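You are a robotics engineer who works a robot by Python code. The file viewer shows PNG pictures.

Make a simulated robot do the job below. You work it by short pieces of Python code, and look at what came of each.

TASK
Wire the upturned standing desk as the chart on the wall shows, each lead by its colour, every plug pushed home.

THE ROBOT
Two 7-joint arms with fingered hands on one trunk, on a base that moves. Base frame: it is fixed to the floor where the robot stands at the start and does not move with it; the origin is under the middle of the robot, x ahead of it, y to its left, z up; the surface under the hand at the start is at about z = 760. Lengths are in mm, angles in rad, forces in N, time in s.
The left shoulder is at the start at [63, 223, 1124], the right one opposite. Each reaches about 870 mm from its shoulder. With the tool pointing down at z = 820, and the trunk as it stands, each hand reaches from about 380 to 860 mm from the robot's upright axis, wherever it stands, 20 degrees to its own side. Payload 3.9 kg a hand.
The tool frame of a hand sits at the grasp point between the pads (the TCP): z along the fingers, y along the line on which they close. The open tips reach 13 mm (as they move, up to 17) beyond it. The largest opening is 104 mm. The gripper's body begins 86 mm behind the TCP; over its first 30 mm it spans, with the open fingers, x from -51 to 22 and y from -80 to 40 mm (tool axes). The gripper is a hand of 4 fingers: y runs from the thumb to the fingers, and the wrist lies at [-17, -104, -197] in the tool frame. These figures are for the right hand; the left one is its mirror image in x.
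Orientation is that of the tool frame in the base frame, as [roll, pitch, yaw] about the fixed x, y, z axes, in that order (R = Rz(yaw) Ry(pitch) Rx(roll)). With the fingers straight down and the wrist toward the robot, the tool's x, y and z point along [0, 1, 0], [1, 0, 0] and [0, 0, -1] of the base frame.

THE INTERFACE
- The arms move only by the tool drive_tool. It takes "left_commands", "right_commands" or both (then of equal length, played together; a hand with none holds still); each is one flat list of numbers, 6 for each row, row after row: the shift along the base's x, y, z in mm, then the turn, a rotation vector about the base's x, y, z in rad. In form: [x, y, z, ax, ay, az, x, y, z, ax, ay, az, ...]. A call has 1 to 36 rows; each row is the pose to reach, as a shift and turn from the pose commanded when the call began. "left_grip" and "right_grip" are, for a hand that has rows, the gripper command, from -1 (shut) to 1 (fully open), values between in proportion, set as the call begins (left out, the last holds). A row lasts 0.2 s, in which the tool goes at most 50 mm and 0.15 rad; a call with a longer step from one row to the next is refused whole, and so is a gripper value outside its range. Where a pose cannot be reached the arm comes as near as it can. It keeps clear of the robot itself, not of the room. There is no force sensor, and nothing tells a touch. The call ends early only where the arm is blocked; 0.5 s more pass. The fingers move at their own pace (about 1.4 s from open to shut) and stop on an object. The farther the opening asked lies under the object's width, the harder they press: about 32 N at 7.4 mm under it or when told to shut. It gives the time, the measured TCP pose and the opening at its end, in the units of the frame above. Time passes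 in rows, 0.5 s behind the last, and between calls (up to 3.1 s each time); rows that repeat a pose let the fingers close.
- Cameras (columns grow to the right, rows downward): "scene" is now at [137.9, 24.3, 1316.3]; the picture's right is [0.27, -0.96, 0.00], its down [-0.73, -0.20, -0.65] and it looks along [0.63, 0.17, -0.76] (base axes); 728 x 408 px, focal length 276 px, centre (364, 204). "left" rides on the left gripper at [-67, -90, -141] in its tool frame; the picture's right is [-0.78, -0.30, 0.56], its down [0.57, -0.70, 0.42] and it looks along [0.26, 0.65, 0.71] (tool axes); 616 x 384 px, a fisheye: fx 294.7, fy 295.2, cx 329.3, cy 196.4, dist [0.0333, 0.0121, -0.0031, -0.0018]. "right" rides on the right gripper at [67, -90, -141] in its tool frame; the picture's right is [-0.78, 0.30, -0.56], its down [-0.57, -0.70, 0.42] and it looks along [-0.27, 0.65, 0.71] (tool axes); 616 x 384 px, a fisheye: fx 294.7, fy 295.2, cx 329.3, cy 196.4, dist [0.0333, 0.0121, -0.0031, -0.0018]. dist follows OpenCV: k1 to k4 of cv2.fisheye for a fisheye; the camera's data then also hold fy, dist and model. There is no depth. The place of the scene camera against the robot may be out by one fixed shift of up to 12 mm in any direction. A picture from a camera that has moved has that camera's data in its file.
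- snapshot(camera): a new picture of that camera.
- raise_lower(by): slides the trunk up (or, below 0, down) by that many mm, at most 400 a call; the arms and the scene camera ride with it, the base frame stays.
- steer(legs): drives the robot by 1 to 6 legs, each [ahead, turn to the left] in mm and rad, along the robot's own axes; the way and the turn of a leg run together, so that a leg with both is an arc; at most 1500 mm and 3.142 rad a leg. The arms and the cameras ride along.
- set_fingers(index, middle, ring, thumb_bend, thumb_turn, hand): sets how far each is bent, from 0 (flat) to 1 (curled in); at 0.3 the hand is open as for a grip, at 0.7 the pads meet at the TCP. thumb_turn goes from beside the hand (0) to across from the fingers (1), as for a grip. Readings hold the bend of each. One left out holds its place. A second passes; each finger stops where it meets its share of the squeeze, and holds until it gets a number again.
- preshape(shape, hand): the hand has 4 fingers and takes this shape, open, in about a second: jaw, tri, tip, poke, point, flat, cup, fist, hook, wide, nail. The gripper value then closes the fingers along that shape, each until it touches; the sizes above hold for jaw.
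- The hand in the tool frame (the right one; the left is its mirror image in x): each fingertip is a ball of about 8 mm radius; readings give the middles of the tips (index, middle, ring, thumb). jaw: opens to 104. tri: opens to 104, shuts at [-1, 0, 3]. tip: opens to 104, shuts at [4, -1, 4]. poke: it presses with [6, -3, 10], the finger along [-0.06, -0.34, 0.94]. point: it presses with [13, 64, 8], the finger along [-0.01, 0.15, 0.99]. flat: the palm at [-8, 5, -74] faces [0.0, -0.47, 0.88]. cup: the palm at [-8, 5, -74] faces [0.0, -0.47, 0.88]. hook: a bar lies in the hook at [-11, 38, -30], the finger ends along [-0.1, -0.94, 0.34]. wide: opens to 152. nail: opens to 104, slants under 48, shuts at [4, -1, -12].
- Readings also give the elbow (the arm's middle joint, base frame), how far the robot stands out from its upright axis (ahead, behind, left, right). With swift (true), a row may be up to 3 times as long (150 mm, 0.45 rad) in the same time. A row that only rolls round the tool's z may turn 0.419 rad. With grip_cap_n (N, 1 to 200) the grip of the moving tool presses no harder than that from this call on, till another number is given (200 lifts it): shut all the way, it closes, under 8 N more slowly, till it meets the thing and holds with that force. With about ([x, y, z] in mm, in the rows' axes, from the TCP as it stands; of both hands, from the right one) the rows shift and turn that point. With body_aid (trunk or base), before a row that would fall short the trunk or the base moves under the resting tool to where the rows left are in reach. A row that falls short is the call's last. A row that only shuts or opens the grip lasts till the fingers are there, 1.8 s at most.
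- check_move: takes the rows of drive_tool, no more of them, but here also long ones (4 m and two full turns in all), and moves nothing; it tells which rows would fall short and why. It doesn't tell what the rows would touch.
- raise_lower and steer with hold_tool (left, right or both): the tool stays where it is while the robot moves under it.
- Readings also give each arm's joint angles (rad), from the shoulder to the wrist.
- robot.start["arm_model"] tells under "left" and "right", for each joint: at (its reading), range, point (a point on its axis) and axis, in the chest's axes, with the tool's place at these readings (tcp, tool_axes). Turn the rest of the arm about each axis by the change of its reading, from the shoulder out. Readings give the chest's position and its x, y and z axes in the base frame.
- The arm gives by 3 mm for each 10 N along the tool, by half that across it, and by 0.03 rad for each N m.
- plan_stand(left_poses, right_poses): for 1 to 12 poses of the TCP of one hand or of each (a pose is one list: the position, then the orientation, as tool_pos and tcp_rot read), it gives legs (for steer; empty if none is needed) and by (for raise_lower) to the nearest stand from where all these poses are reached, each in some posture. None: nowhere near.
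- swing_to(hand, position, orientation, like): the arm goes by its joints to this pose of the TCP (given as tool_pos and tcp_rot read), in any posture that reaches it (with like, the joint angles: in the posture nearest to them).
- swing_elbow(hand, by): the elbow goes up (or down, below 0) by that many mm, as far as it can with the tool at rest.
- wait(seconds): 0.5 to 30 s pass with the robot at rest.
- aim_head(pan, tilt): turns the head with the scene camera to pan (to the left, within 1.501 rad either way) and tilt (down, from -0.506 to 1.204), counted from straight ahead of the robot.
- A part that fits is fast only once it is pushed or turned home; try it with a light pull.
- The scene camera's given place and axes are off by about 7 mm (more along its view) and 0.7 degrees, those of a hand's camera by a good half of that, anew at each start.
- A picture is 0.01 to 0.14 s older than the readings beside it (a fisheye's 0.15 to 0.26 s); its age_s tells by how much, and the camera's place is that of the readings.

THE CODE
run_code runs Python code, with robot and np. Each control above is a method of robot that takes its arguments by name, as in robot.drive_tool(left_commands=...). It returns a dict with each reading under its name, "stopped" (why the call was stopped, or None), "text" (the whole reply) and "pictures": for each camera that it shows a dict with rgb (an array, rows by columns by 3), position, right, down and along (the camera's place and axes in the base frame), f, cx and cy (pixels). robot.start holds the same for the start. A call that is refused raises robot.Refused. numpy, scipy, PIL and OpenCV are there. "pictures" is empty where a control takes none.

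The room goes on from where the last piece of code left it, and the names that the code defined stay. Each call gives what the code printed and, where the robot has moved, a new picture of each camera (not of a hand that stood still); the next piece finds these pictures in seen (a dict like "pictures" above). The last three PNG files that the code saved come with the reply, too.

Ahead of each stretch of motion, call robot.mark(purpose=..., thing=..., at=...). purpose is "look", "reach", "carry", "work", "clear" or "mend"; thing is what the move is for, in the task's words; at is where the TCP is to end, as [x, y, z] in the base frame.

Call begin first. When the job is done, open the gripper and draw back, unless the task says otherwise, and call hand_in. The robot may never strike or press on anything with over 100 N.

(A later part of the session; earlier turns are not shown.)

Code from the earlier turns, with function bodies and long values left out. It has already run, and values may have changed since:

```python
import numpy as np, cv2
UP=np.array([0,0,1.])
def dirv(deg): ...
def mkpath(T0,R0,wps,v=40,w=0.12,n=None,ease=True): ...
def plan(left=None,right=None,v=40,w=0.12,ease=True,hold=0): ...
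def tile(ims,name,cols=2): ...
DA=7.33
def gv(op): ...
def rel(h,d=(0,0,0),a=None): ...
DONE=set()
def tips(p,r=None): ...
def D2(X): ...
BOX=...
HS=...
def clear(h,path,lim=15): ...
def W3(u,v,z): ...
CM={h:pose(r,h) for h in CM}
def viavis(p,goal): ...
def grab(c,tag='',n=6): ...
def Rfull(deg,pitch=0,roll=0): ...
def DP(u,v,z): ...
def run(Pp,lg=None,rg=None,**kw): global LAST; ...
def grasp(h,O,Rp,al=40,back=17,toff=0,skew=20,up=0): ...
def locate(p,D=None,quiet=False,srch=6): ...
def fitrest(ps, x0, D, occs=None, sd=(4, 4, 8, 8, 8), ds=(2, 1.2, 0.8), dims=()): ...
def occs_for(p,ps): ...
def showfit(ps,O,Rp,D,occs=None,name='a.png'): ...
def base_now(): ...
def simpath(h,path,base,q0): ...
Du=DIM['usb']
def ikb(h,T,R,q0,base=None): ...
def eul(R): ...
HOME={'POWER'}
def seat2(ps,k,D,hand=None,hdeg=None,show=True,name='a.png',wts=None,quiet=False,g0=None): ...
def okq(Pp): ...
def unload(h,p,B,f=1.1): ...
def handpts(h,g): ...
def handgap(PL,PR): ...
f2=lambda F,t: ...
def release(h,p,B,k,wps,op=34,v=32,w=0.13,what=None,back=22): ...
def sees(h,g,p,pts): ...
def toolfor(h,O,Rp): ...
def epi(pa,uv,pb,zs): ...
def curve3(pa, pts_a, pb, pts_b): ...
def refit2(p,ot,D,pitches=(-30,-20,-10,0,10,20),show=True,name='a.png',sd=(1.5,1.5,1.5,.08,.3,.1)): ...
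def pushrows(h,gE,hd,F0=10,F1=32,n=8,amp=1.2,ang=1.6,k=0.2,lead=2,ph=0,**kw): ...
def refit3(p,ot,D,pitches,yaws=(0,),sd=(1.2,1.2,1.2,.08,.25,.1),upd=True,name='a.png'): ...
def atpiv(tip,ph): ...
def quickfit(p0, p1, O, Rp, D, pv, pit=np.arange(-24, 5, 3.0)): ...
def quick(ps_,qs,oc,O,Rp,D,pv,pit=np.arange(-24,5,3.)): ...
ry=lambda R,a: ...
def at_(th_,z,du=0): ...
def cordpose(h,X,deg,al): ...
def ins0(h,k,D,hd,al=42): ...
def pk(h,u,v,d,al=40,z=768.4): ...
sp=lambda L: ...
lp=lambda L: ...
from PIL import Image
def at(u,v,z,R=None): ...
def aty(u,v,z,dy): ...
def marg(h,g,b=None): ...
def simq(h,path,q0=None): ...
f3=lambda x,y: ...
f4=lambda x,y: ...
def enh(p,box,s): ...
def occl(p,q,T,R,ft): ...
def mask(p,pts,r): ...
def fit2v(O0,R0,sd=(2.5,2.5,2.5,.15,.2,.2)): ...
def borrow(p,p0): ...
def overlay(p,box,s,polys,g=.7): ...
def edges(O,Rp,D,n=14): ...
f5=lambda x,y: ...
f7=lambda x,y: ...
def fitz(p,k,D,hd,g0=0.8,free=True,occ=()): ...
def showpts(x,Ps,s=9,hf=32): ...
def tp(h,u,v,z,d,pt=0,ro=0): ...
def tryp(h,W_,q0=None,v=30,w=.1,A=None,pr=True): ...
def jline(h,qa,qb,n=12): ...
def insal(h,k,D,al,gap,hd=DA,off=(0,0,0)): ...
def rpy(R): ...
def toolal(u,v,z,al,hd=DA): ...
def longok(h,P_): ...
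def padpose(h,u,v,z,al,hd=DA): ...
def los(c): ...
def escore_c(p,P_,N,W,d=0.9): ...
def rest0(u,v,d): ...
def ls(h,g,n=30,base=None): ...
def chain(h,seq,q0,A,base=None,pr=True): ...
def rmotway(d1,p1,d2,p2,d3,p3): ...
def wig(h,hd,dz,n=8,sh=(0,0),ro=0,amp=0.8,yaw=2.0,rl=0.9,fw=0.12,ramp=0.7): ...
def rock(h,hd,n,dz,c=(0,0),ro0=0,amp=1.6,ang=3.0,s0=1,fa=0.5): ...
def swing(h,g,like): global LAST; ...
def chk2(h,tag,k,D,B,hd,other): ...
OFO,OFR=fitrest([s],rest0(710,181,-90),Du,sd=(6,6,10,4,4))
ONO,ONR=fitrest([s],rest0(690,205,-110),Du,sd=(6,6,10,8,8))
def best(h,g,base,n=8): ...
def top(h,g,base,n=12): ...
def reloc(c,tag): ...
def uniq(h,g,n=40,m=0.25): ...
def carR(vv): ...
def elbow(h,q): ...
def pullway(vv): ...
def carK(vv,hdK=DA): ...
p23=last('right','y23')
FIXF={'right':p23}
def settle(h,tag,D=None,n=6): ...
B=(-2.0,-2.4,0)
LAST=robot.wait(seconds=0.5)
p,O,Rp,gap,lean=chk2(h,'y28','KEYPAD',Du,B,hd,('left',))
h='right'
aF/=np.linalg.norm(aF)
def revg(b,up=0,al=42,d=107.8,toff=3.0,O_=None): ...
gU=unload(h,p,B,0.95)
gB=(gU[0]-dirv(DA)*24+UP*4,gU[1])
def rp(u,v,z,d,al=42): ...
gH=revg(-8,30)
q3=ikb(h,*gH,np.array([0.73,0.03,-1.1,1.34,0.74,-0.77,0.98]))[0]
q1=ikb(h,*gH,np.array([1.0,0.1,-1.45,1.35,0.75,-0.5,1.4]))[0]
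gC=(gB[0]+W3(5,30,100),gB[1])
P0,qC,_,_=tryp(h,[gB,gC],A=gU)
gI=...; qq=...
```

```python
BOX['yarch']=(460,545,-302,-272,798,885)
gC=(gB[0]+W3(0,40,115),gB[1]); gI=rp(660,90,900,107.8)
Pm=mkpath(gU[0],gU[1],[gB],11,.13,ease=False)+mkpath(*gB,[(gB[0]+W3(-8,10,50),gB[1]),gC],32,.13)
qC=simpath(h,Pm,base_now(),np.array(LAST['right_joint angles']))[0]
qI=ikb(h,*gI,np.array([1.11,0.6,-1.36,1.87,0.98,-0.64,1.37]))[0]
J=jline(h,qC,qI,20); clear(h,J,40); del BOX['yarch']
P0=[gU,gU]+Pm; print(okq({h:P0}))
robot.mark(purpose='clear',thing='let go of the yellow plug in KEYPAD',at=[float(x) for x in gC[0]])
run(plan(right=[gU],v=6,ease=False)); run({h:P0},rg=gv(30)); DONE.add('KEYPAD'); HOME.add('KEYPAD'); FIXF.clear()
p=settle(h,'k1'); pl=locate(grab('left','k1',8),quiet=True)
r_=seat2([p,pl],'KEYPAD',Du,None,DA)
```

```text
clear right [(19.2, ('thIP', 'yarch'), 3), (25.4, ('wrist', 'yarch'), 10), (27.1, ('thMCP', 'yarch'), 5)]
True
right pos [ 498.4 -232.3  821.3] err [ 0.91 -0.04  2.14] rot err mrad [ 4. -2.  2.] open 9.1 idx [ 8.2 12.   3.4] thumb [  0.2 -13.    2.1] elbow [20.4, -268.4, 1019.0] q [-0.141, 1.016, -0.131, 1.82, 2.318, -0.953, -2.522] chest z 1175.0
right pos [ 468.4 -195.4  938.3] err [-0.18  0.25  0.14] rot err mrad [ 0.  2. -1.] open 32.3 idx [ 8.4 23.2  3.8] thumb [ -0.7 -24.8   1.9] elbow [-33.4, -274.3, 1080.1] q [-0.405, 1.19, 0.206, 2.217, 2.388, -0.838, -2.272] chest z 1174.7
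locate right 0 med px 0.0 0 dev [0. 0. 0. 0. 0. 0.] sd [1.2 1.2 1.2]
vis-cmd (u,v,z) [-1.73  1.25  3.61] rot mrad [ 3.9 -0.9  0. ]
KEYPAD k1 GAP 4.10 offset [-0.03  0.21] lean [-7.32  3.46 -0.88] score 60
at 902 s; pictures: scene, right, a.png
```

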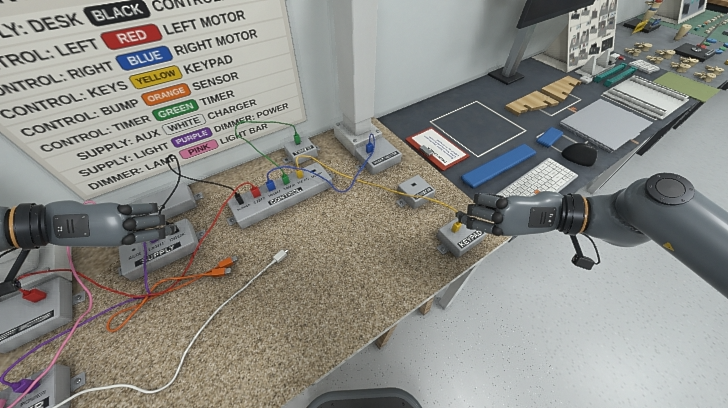

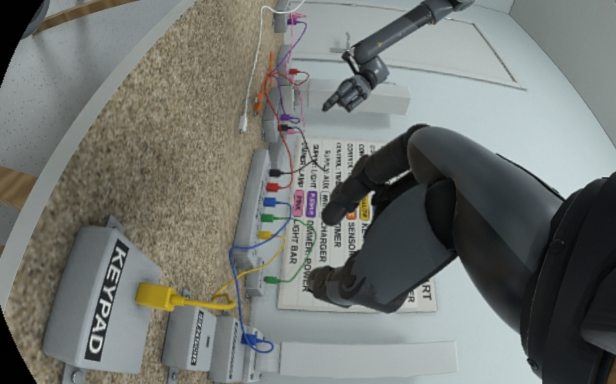

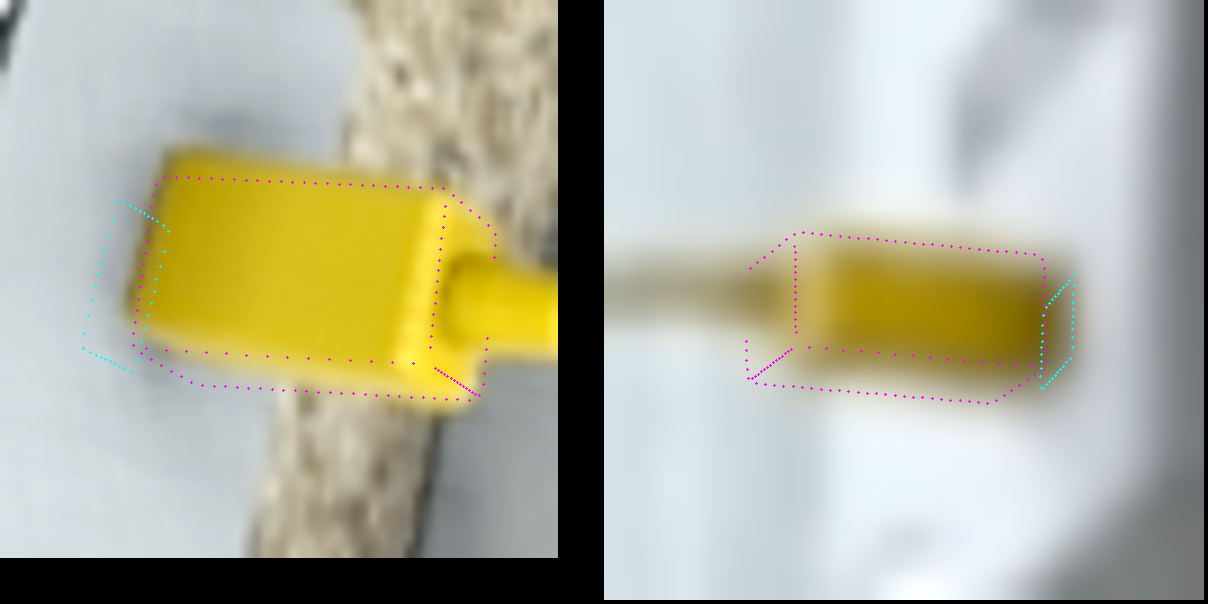

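```python
borrow(p,p23); pk1=p
print(fitz(p,'KEYPAD',Du,DA), fitz(pl,'KEYPAD',Du,DA))
r_=seat2([p,pl],'KEYPAD',Du,None,DA,name='b.png')
robot.mark(purpose='reach',thing='the orange lead, to draw it out from under the red and purple',at=[float(x) for x in revg(10)[0]])
swing(h,gI,qI)
p=settle(h,'o2'); pl=locate(grab('left','o2',8),quiet=True)
OFO,OFR=fitrest([p,pl],[OFO[0],OFO[1],-72,0,0],Du)
ONO,ONR=fitrest([p,pl],[ONO[0],ONO[1],-100,0,3],Du)
showfit([p,pl],OFO,OFR,Du,[None,None])
```

```text
k1 KEYPAD gap 3.51 side 0.92 lean 0.7 yaw 7.4
k1 KEYPAD gap 0.54 side -0.18 lean 0.8 yaw -8.6
[[170.71 310.37]
 [169.45 310.11]
 [168.18 309.86]
 [166.91 309.61]
 [165.65 309.35]
 [164.38 309.1 ]
 [163.11 308.85]
 [161.84 308.6 ]
 [160.58 308.34]
 [159.31 308.09]
 [158.04 307.84]
 [156.77 307.58]
 [155.51 307.33]
 [154.24 307.08]
 [152.97 306.82]
 [151.7  306.57]
 [150.44 306.32]
 [149.17 306.07]
 [147.9  305.81]
 [146.63 305.56]
 [145.37 305.31]
 [144.1  305.05]
 [142.83 304.8 ]
 [141.66 304.28]
 [140.51 303.68]
 [139.37 303.08]
 [138.22 302.48]
 [137.08 301.88]
 [135.93 301.28]
 [135.13 300.33]
 [135.17 299.07]
 [135.49 297.82]
 [135.82 296.57]
 [136.15 295.32]
 [136.48 294.07]
 [136.8  292.82]
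 [137.13 291.56]
 [137.46 290.31]
 [137.79 289.06]
 [138.11 287.81]
 [138.44 286.56]
 [138.77 285.31]
 [139.1  284.06]
 [139.42 282.81]
 [140.31 281.93]
 [141.58 281.94]
 [142.85 282.17]
 [144.12 282.4 ]
 [145.39 282.63]
 [146.66 282.86]
 [147.93 283.09]
 [149.21 283.32]
 [150.48 283.55]
 [151.75 283.78]
 [153.02 284.01]
 [154.29 284.24]
 [155.56 284.47]
 [156.84 284.7 ]
 [158.11 284.93]
 [159.38 285.16]
 [160.65 285.39]
 [161.92 285.62]
 [163.19 285.85]
 [164.47 286.08]
 [165.74 286.31]
 [167.01 286.54]
 [168.28 286.77]
 [169.55 287.  ]
 [170.78 287.35]
 [171.83 288.1 ]
 [172.87 288.86]
 [173.92 289.62]
 [174.96 290.38]
 [176.01 291.14]
 [176.75 292.16]
 [176.64 293.43]
 [176.37 294.69]
 [174.22 304.81]
 [173.95 306.07]
 [173.68 307.34]
 [173.41 308.6 ]
 [173.04 309.83]
 [171.99 310.52]
 [170.36 289.25]
 [170.09 290.45]
 [169.81 291.65]
 [169.53 292.85]
 [169.26 294.06]
 [168.98 295.27]
 [168.71 296.48]
 [168.43 297.69]
 [168.16 298.91]
 [167.89 300.12]
 [167.62 301.34]
 [167.35 302.57]
 [167.08 303.79]
 [166.81 305.02]] [[336.36  92.03]
 [336.72  92.07]
 [337.07  92.12]
 [337.43  92.16]
 [337.78  92.21]
 [338.13  92.25]
 [338.49  92.3 ]
 [338.84  92.34]
 [339.2   92.39]
 [339.55  92.43]
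 [339.9   92.48]
 [340.26  92.52]
 [340.61  92.57]
 [340.97  92.61]
 [341.32  92.66]
 [341.67  92.7 ]
 [342.03  92.75]
 [342.38  92.79]
 [342.74  92.84]
 [343.09  92.88]
 [343.44  92.93]
 [343.8   92.97]
 [344.15  93.02]
 [344.51  93.06]
 [344.86  93.11]
 [345.22  93.15]
 [345.57  93.2 ]
 [345.92  93.26]
 [346.18  93.49]
 [346.21  93.84]
 [346.17  94.2 ]
 [346.13  94.55]
 [346.08  94.9 ]
 [346.04  95.26]
 [346.    95.61]
 [345.96  95.97]
 [345.92  96.32]
 [345.87  96.68]
 [345.83  97.03]
 [345.79  97.39]
 [345.74  97.74]
 [345.53  98.01]
 [345.18  98.08]
 [344.83  98.08]
 [344.47  98.08]
 [344.11  98.09]
 [343.76  98.04]
 [343.4   98.  ]
 [343.05  97.96]
 [342.69  97.91]
 [342.34  97.87]
 [341.99  97.82]
 [341.63  97.78]
 [341.28  97.74]
 [340.92  97.69]
 [340.57  97.65]
 [340.22  97.61]
 [339.86  97.56]
 [339.51  97.52]
 [339.15  97.48]
 [338.8   97.43]
 [338.44  97.39]
 [338.09  97.35]
 [337.74  97.3 ]
 [337.38  97.26]
 [337.03  97.22]
 [336.67  97.17]
 [336.32  97.13]
 [335.96  97.09]
 [335.61  97.04]
 [335.26  97.  ]
 [334.9   96.96]
 [334.55  96.89]
 [334.29  96.66]
 [334.26  96.32]
 [334.3   95.96]
 [334.66  92.77]
 [334.71  92.42]
 [334.95  92.17]
 [335.3   92.1 ]
 [335.65  92.06]
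 [336.01  92.02]
 [335.43  96.18]
 [335.47  95.91]
 [335.5   95.63]
 [335.53  95.36]
 [335.56  95.09]
 [335.59  94.81]
 [335.62  94.54]
 [335.65  94.27]
 [335.69  93.99]
 [335.72  93.72]
 [335.75  93.45]
 [335.78  93.17]
 [335.81  92.9 ]
 [335.84  92.63]]
KEYPAD k1 GAP 3.06 offset [-0.05  0.15] lean [-1.42  2.72  1.07] score 69
right pos [644.6 169.1 899.8] err [-0.1   0.79 -0.19] rot err mrad [ 1. -3.  2.] open 32.3 idx [ 8.4 23.2  3.8] thumb [ -0.7 -24.8   1.9] elbow [334.1, -239.1, 1081.7] q [1.072, 0.593, -1.326, 1.878, 0.979, -0.672, 1.346] chest z 1175.2
None
locate right 258 med px 0.11 1 dev [-0.8 -4.1  1.   4.5  1.6  7.4] sd [0.12 0.12 0.1 ]
locate right 256 med px 0.1 1 dev [-0.4 -0.7  1.   0.4  1.   0.6] sd [0.12 0.12 0.1 ]
vis-cmd (u,v,z) [-3.    0.86  1.55] rot mrad [ 3.2 -1.7  3. ]
O [678.3  271.78 768.79] desk [707.43 183.02 768.79] dir -84.5 pitch(nose down) -0.4 roll 2.2
score 58.1 {}
O [656.11 290.77 768.45] desk [687.84 204.68 768.45] dir -105.1 pitch(nose down) 1.6 roll 1.0
score 58.1 {}
at 906 s; pictures: scene, right, b.png, a.png
```

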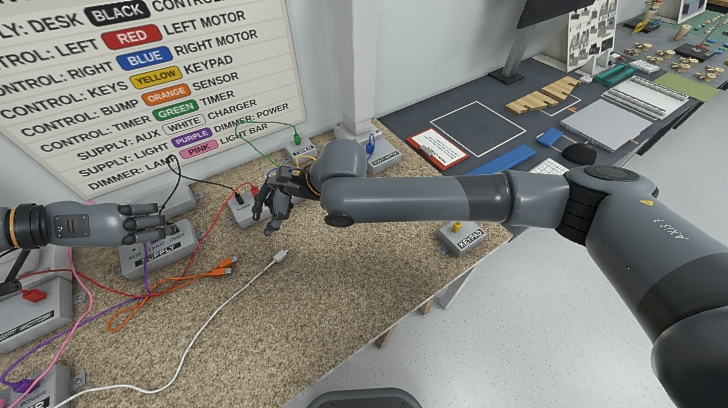

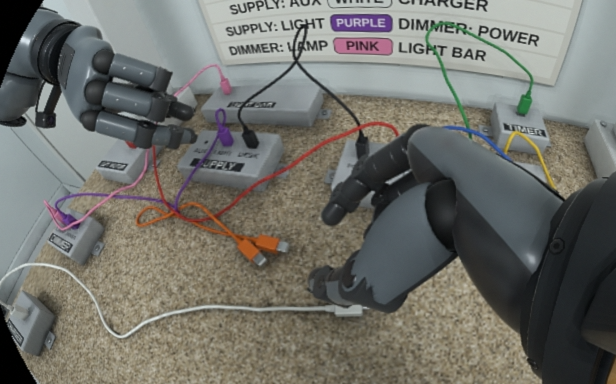

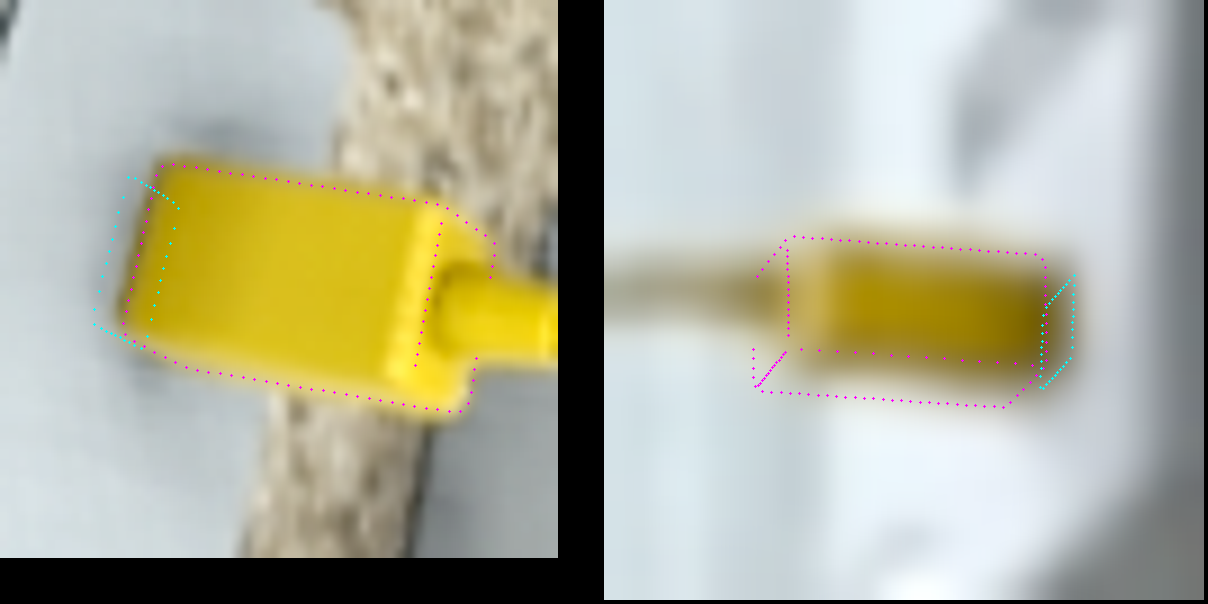

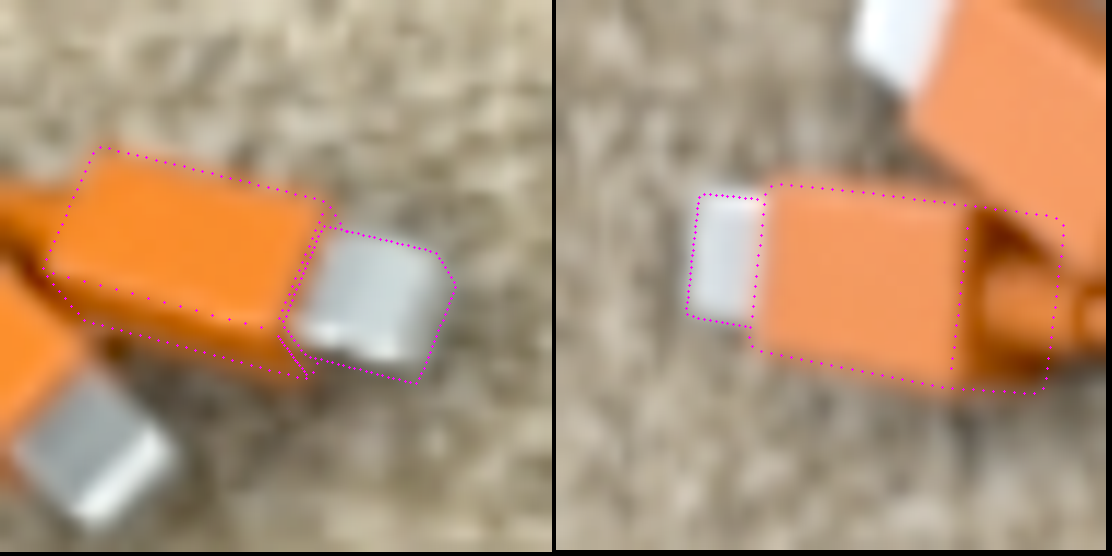

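```python
dH=96.5
farv=dirv(dH-90)
def rg_(b,up,lat=0): 
    T,R=revg(b,up,40,dH,3.0); return viavis(p,(T+farv*lat,R))
gH=rg_(-6,22,2.5)
run(plan(right=[(gH[0]+W3(-8,-20,30),gH[1]),gH],v=30),rg=gv(24))
LAST=robot.wait(seconds=0.5)
p=settle(h,'o3'); pl=locate(grab('left','o3',8),quiet=True)
print([D2(t).round(1) for t in tips(p,p['r'])[::3]])
OFO,OFR=fitrest([p,pl],[OFO[0],OFO[1],-84,0,0],Du,occs_for(p,[p,pl]))
showfit([p,pl],OFO,OFR,Du,occs_for(p,[p,pl]))
```

```text
right pos [685.5 260.9 793.3] err [0.42 0.63 0.88] rot err mrad [4. 4. 3.] open 24.9 idx [ 8.4 20.6  4.1] thumb [  0.3 -21.2   2.9] elbow [351.5, -121.1, 996.1] q [0.904, 0.136, -1.401, 1.405, 0.485, -0.675, 1.649] chest z 1174.6
locate right 150 med px 0.08 2 dev [-1.3 -0.   1.4  0.1  0.7  0.2] sd [0.1  0.08 0.1 ]
vis-cmd (u,v,z) [-2.79  1.99  2.37] rot mrad [4.2 4.  3.1]
[array([732.1, 177. , 794.1]), array([689.6, 179.4, 795.7])]
O [678.33 271.54 768.95] desk [707.43 182.78 768.95] dir -84.5 pitch(nose down) -0.7 roll 2.5
score 53.6 {}
at 908 s; pictures: scene, right, a.png
```

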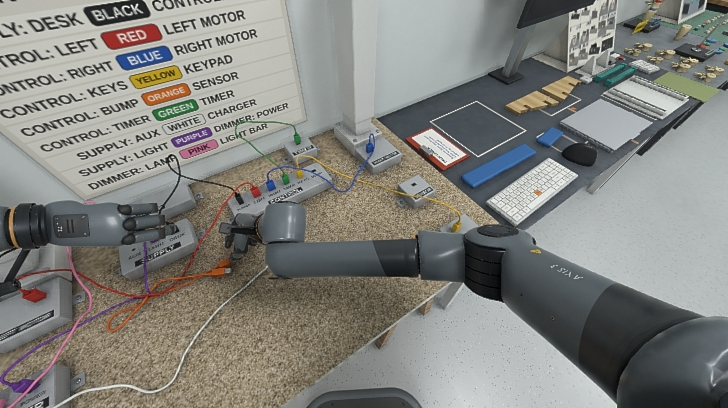

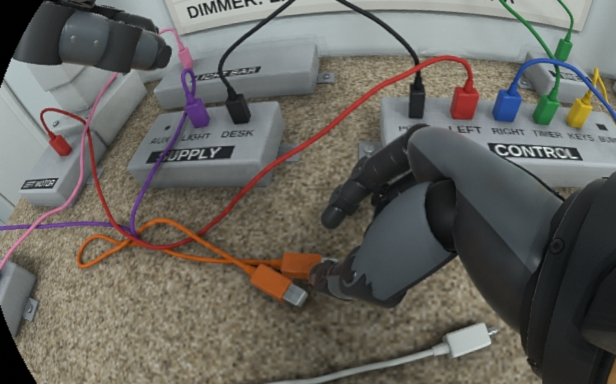

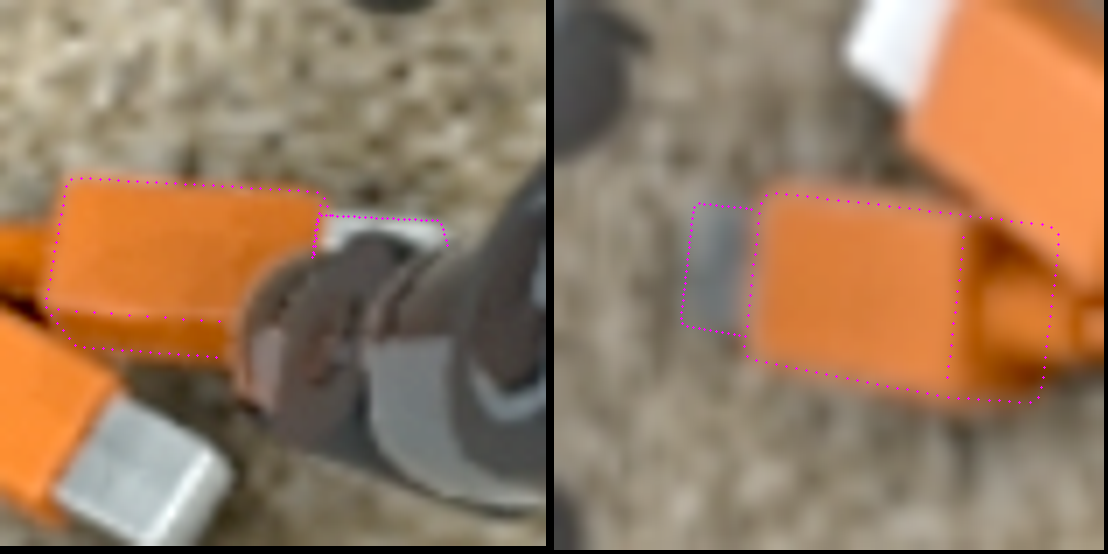

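```python
g1=rel(h,W3(0,1,-14)); g2=rel(h,W3(0,3,-21.5)); g3=rel(h,W3(0.5,14.5,-22)); g4=rel(h,W3(-2.5,14.5,-22))
run(plan(right=[g1,g2,g3],v=6))
run({h:[g4]},rg=-1,grip_cap_n=9)
LAST=robot.wait(seconds=0.5)
p=settle(h,'o4'); pl=locate(grab('left','o4',8),quiet=True)
print([D2(t).round(1) for t in tips(p,p['r'])[::3]])
tile([enh(p,(200,190,400,330),5),enh(pl,(420,140,600,270),5)],'a.png',2)
```

```text
right pos [684.5 275.3 770.8] err [0.78 0.59 0.38] rot err mrad [0. 3. 4.] open 24.9 idx [ 8.4 20.6  4.1] thumb [  0.3 -21.2   2.9] elbow [347.3, -99.2, 990.4] q [0.869, 0.07, -1.414, 1.311, 0.442, -0.637, 1.651] chest z 1174.6
right pos [680.5 273.4 770.5] err [-0.25 -0.93  0.08] rot err mrad [2. 5. 2.] open 13.3 idx [ 8.6 13.7  3.3] thumb [  0.6 -15.8   2.1] elbow [348.2, -106.2, 990.6] q [0.869, 0.082, -1.424, 1.326, 0.433, -0.639, 1.669] chest z 1176.8
locate right 137 med px 0.09 1 dev [-0.9 -0.1  0.4  0.1 -0.6 -0.1] sd [0.1  0.08 0.1 ]
vis-cmd (u,v,z) [-3.24  1.52  2.9 ] rot mrad [4.8 4.5 2.7]
[array([721.7, 192.6, 773.8]), array([693.3, 191.3, 773.5])]
at 912 s; pictures: scene, right
```

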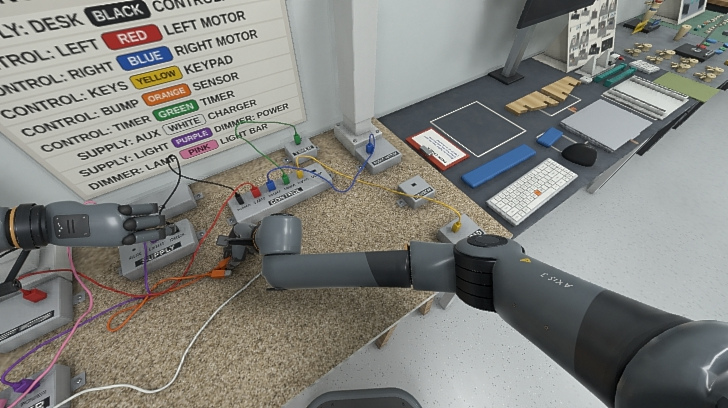

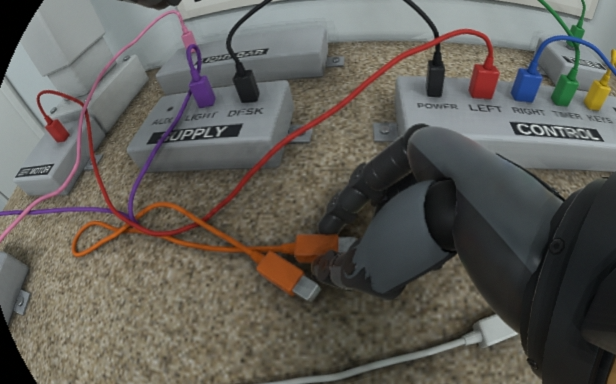

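```python
def rp(u,v,z,d,al=40): return grasp(h,DP(u,v,z),Rfull(d),al,0,0,14)
W_=[rp(705,160,784,98),rp(660,115,805,102),rp(580,90,830,106)]
Pp=plan(right=W_,v=22); print(okq(Pp)); clear(h,Pp[h],15)
robot.mark(purpose='work',thing='draw the orange lead out from under the red and purple',at=[float(x) for x in W_[-1][0]])
run(Pp,rg=-1,grip_cap_n=10)
LAST=robot.wait(seconds=0.5)
p=settle(h,'o5'); pl=locate(grab('left','o5',6),quiet=True); ps=locate(grab('scene','o5',8),quiet=True)
tile([enh(p,(40,60,400,330),2.7) if False else enh(p,(40,60,360,300),3),enh(ps,(20,170,300,380),3)],'a.png',2)
```

```text
True
clear right [(9.4, ('ringPIP', 'desk'), 0), (13.5, ('idxDIP', 'desk'), 0)]
right pos [565.2 157.4 830.3] err [ 0.01 -0.66  0.12] rot err mrad [ 5.  2. -4.] open 12.6 idx [ 8.4 12.9  3.9] thumb [  0.  -14.2   2.3] elbow [275.4, -259.2, 1035.0] q [0.85, 0.693, -1.442, 2.044, 0.559, -0.654, 1.548] chest z 1176.8
locate right 337 med px 0.11 0 dev [-1.  -1.   0.7  1.5  0.2  0. ] sd [0.07 0.07 0.07]
vis-cmd (u,v,z) [-2.6   1.4   1.62] rot mrad [ 5.   2.3 -1.8]
at 917 s; pictures: scene, right, a.png
```

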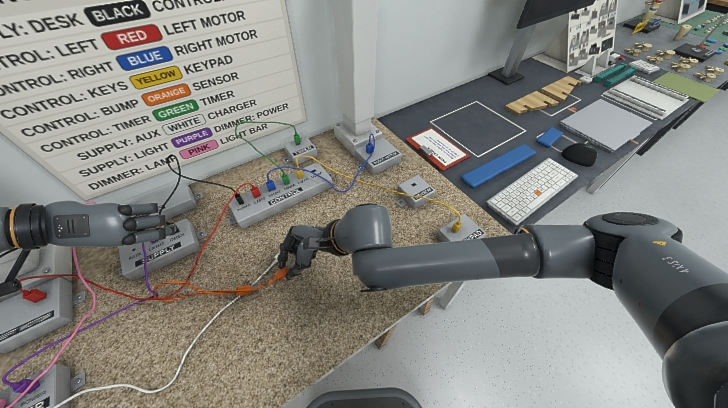

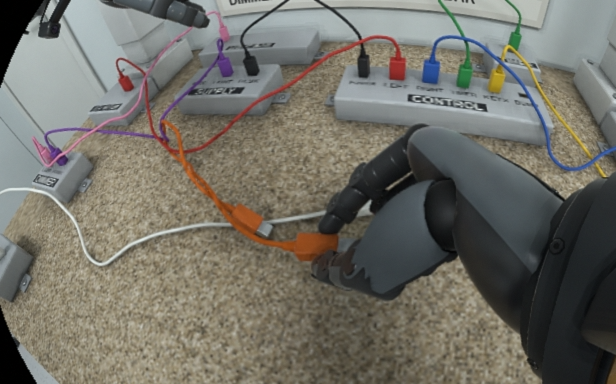

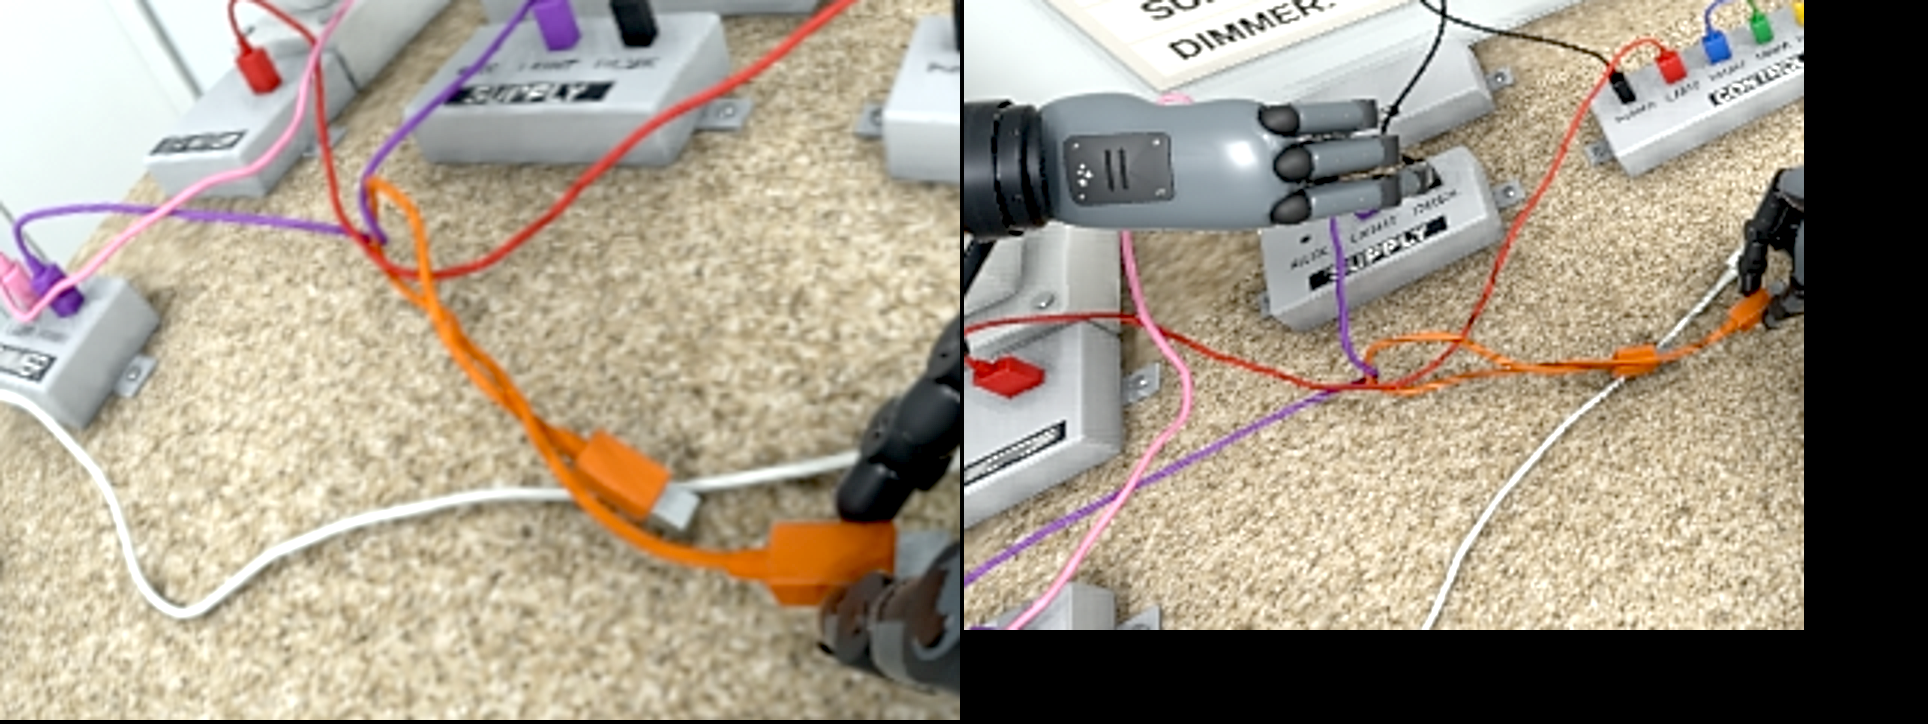

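```python
p2=locate(grab('right','o5b',14),quiet=True); pl=locate(grab('left','o5b',14),quiet=True)
tile([enh(p2,(140,105,300,265),6),enh(pl,(420,60,616,260),4)],'a.png',2)
ps=locate(grab('scene','o5b',16),quiet=True)
Image.fromarray(enh(ps,(130,255,300,320),11)).save('b.png')
```

```text
at 917 s; pictures: a.png, b.png
```

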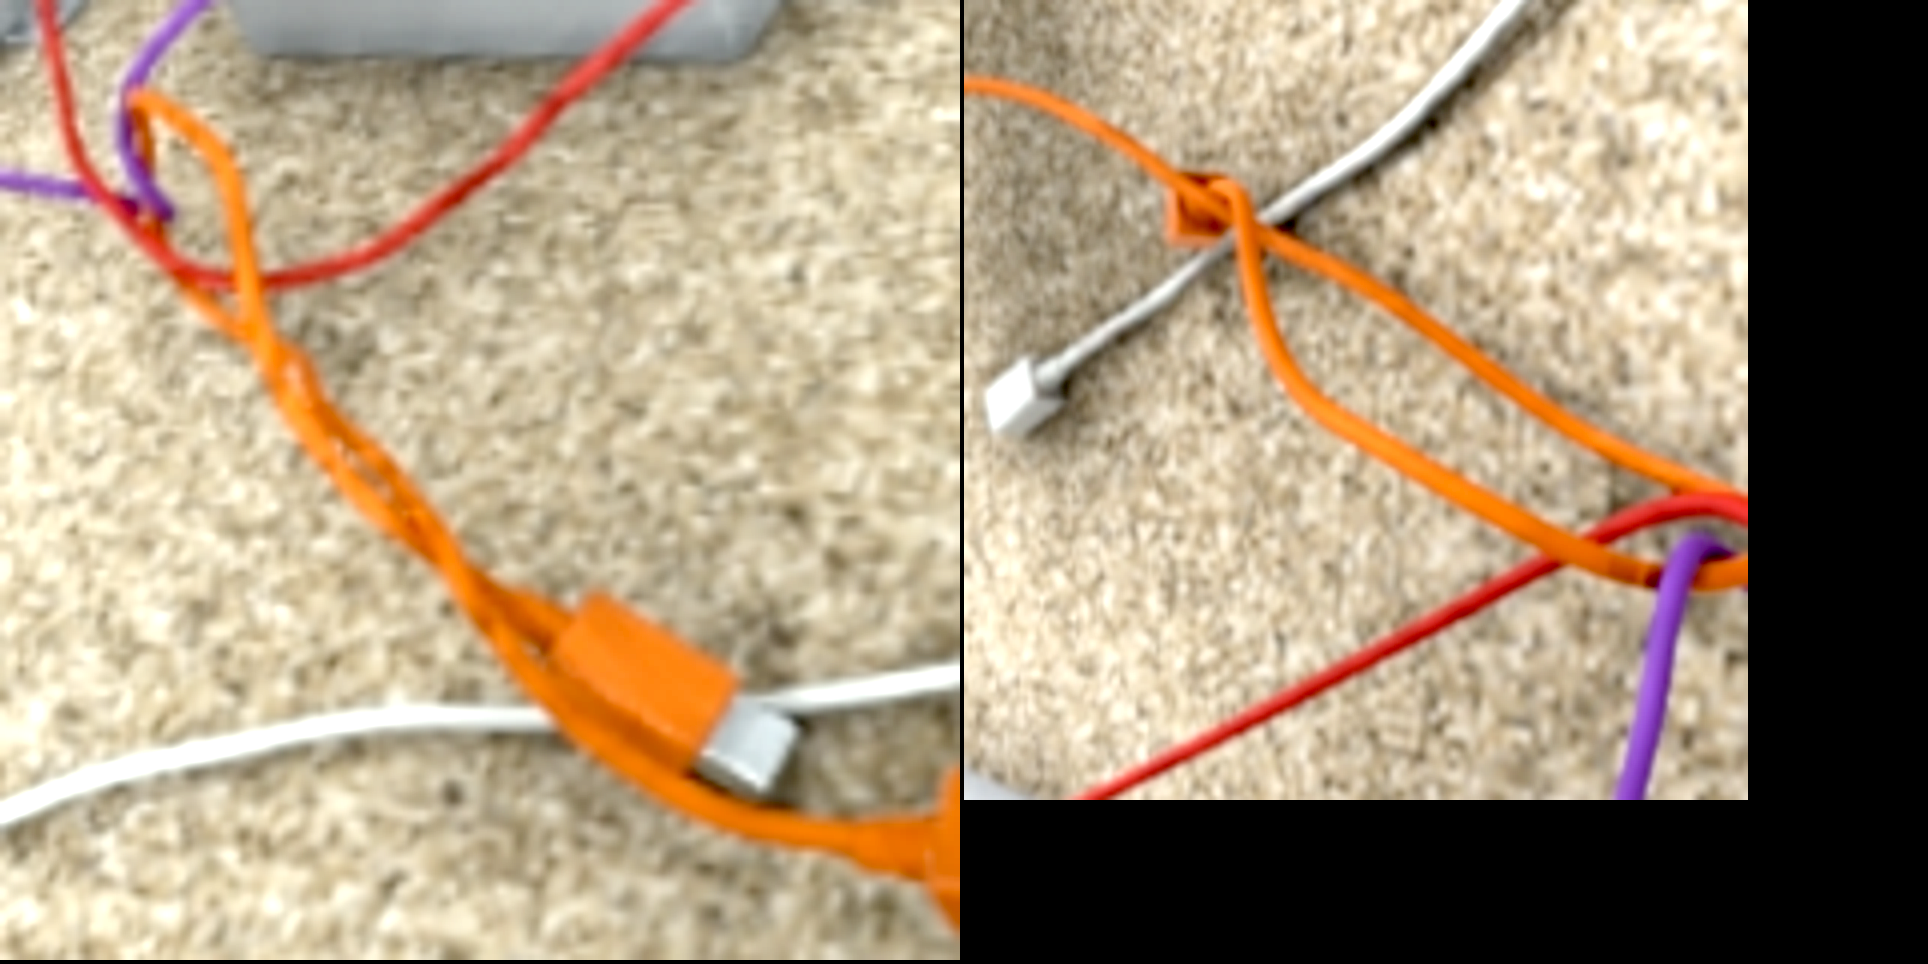

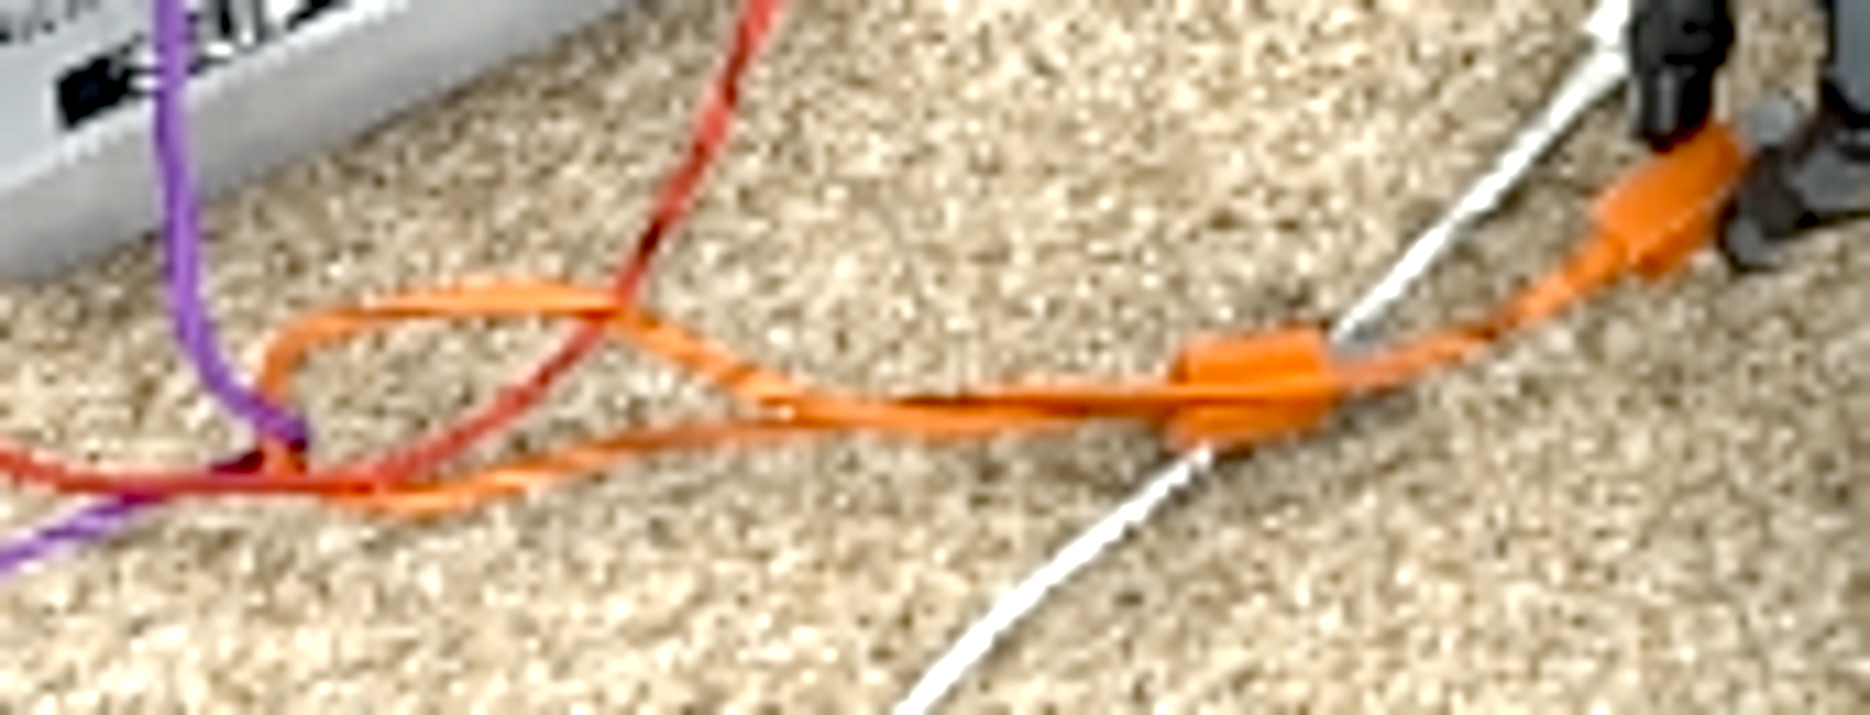

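```python
W_=[rp(530,75,800,108),rp(495,20,795,112)]
tryp(h,W_); Pp=plan(right=W_,v=16); print(okq(Pp)); clear(h,Pp[h],15)
run(Pp)
LAST=robot.wait(seconds=0.5)
def lookor(tag):
    global p,pl,ps
    p=settle(h,tag); pl=locate(grab('left',tag,6),quiet=True); ps=locate(grab('scene',tag,8),quiet=True)
    tile([enh(p,(40,40,360,280),3),enh(pl,(376,0,616,300),3)],'a.png',2)
    Image.fromarray(enh(ps,(0,170,380,380),5)).save('b.png')
lookor('o6')
```

```text
6 fail [] margin 0.32 worst 122 [ 0.82  1.02 -1.57  2.19  0.61 -0.41  1.35]
True
clear right []
right pos [490.5  78.8 795.3] err [0.15 0.83 0.12] rot err mrad [ 4.  2. -2.] open 12.7 idx [ 7.6 14.   3.7] thumb [  0.3 -14.6   3.1] elbow [209.0, -312.5, 1076.8] q [0.81, 1.023, -1.566, 2.194, 0.623, -0.407, 1.34] chest z 1177.2
locate right 441 med px 0.14 0 dev [-1.1 -0.3 -0.1  2.3 -1.6  0.2] sd [0.05 0.05 0.06]
vis-cmd (u,v,z) [-3.51  1.44  2.39] rot mrad [5.6 0.7 1.4]
at 925 s; pictures: scene, right, a.png, b.png
```

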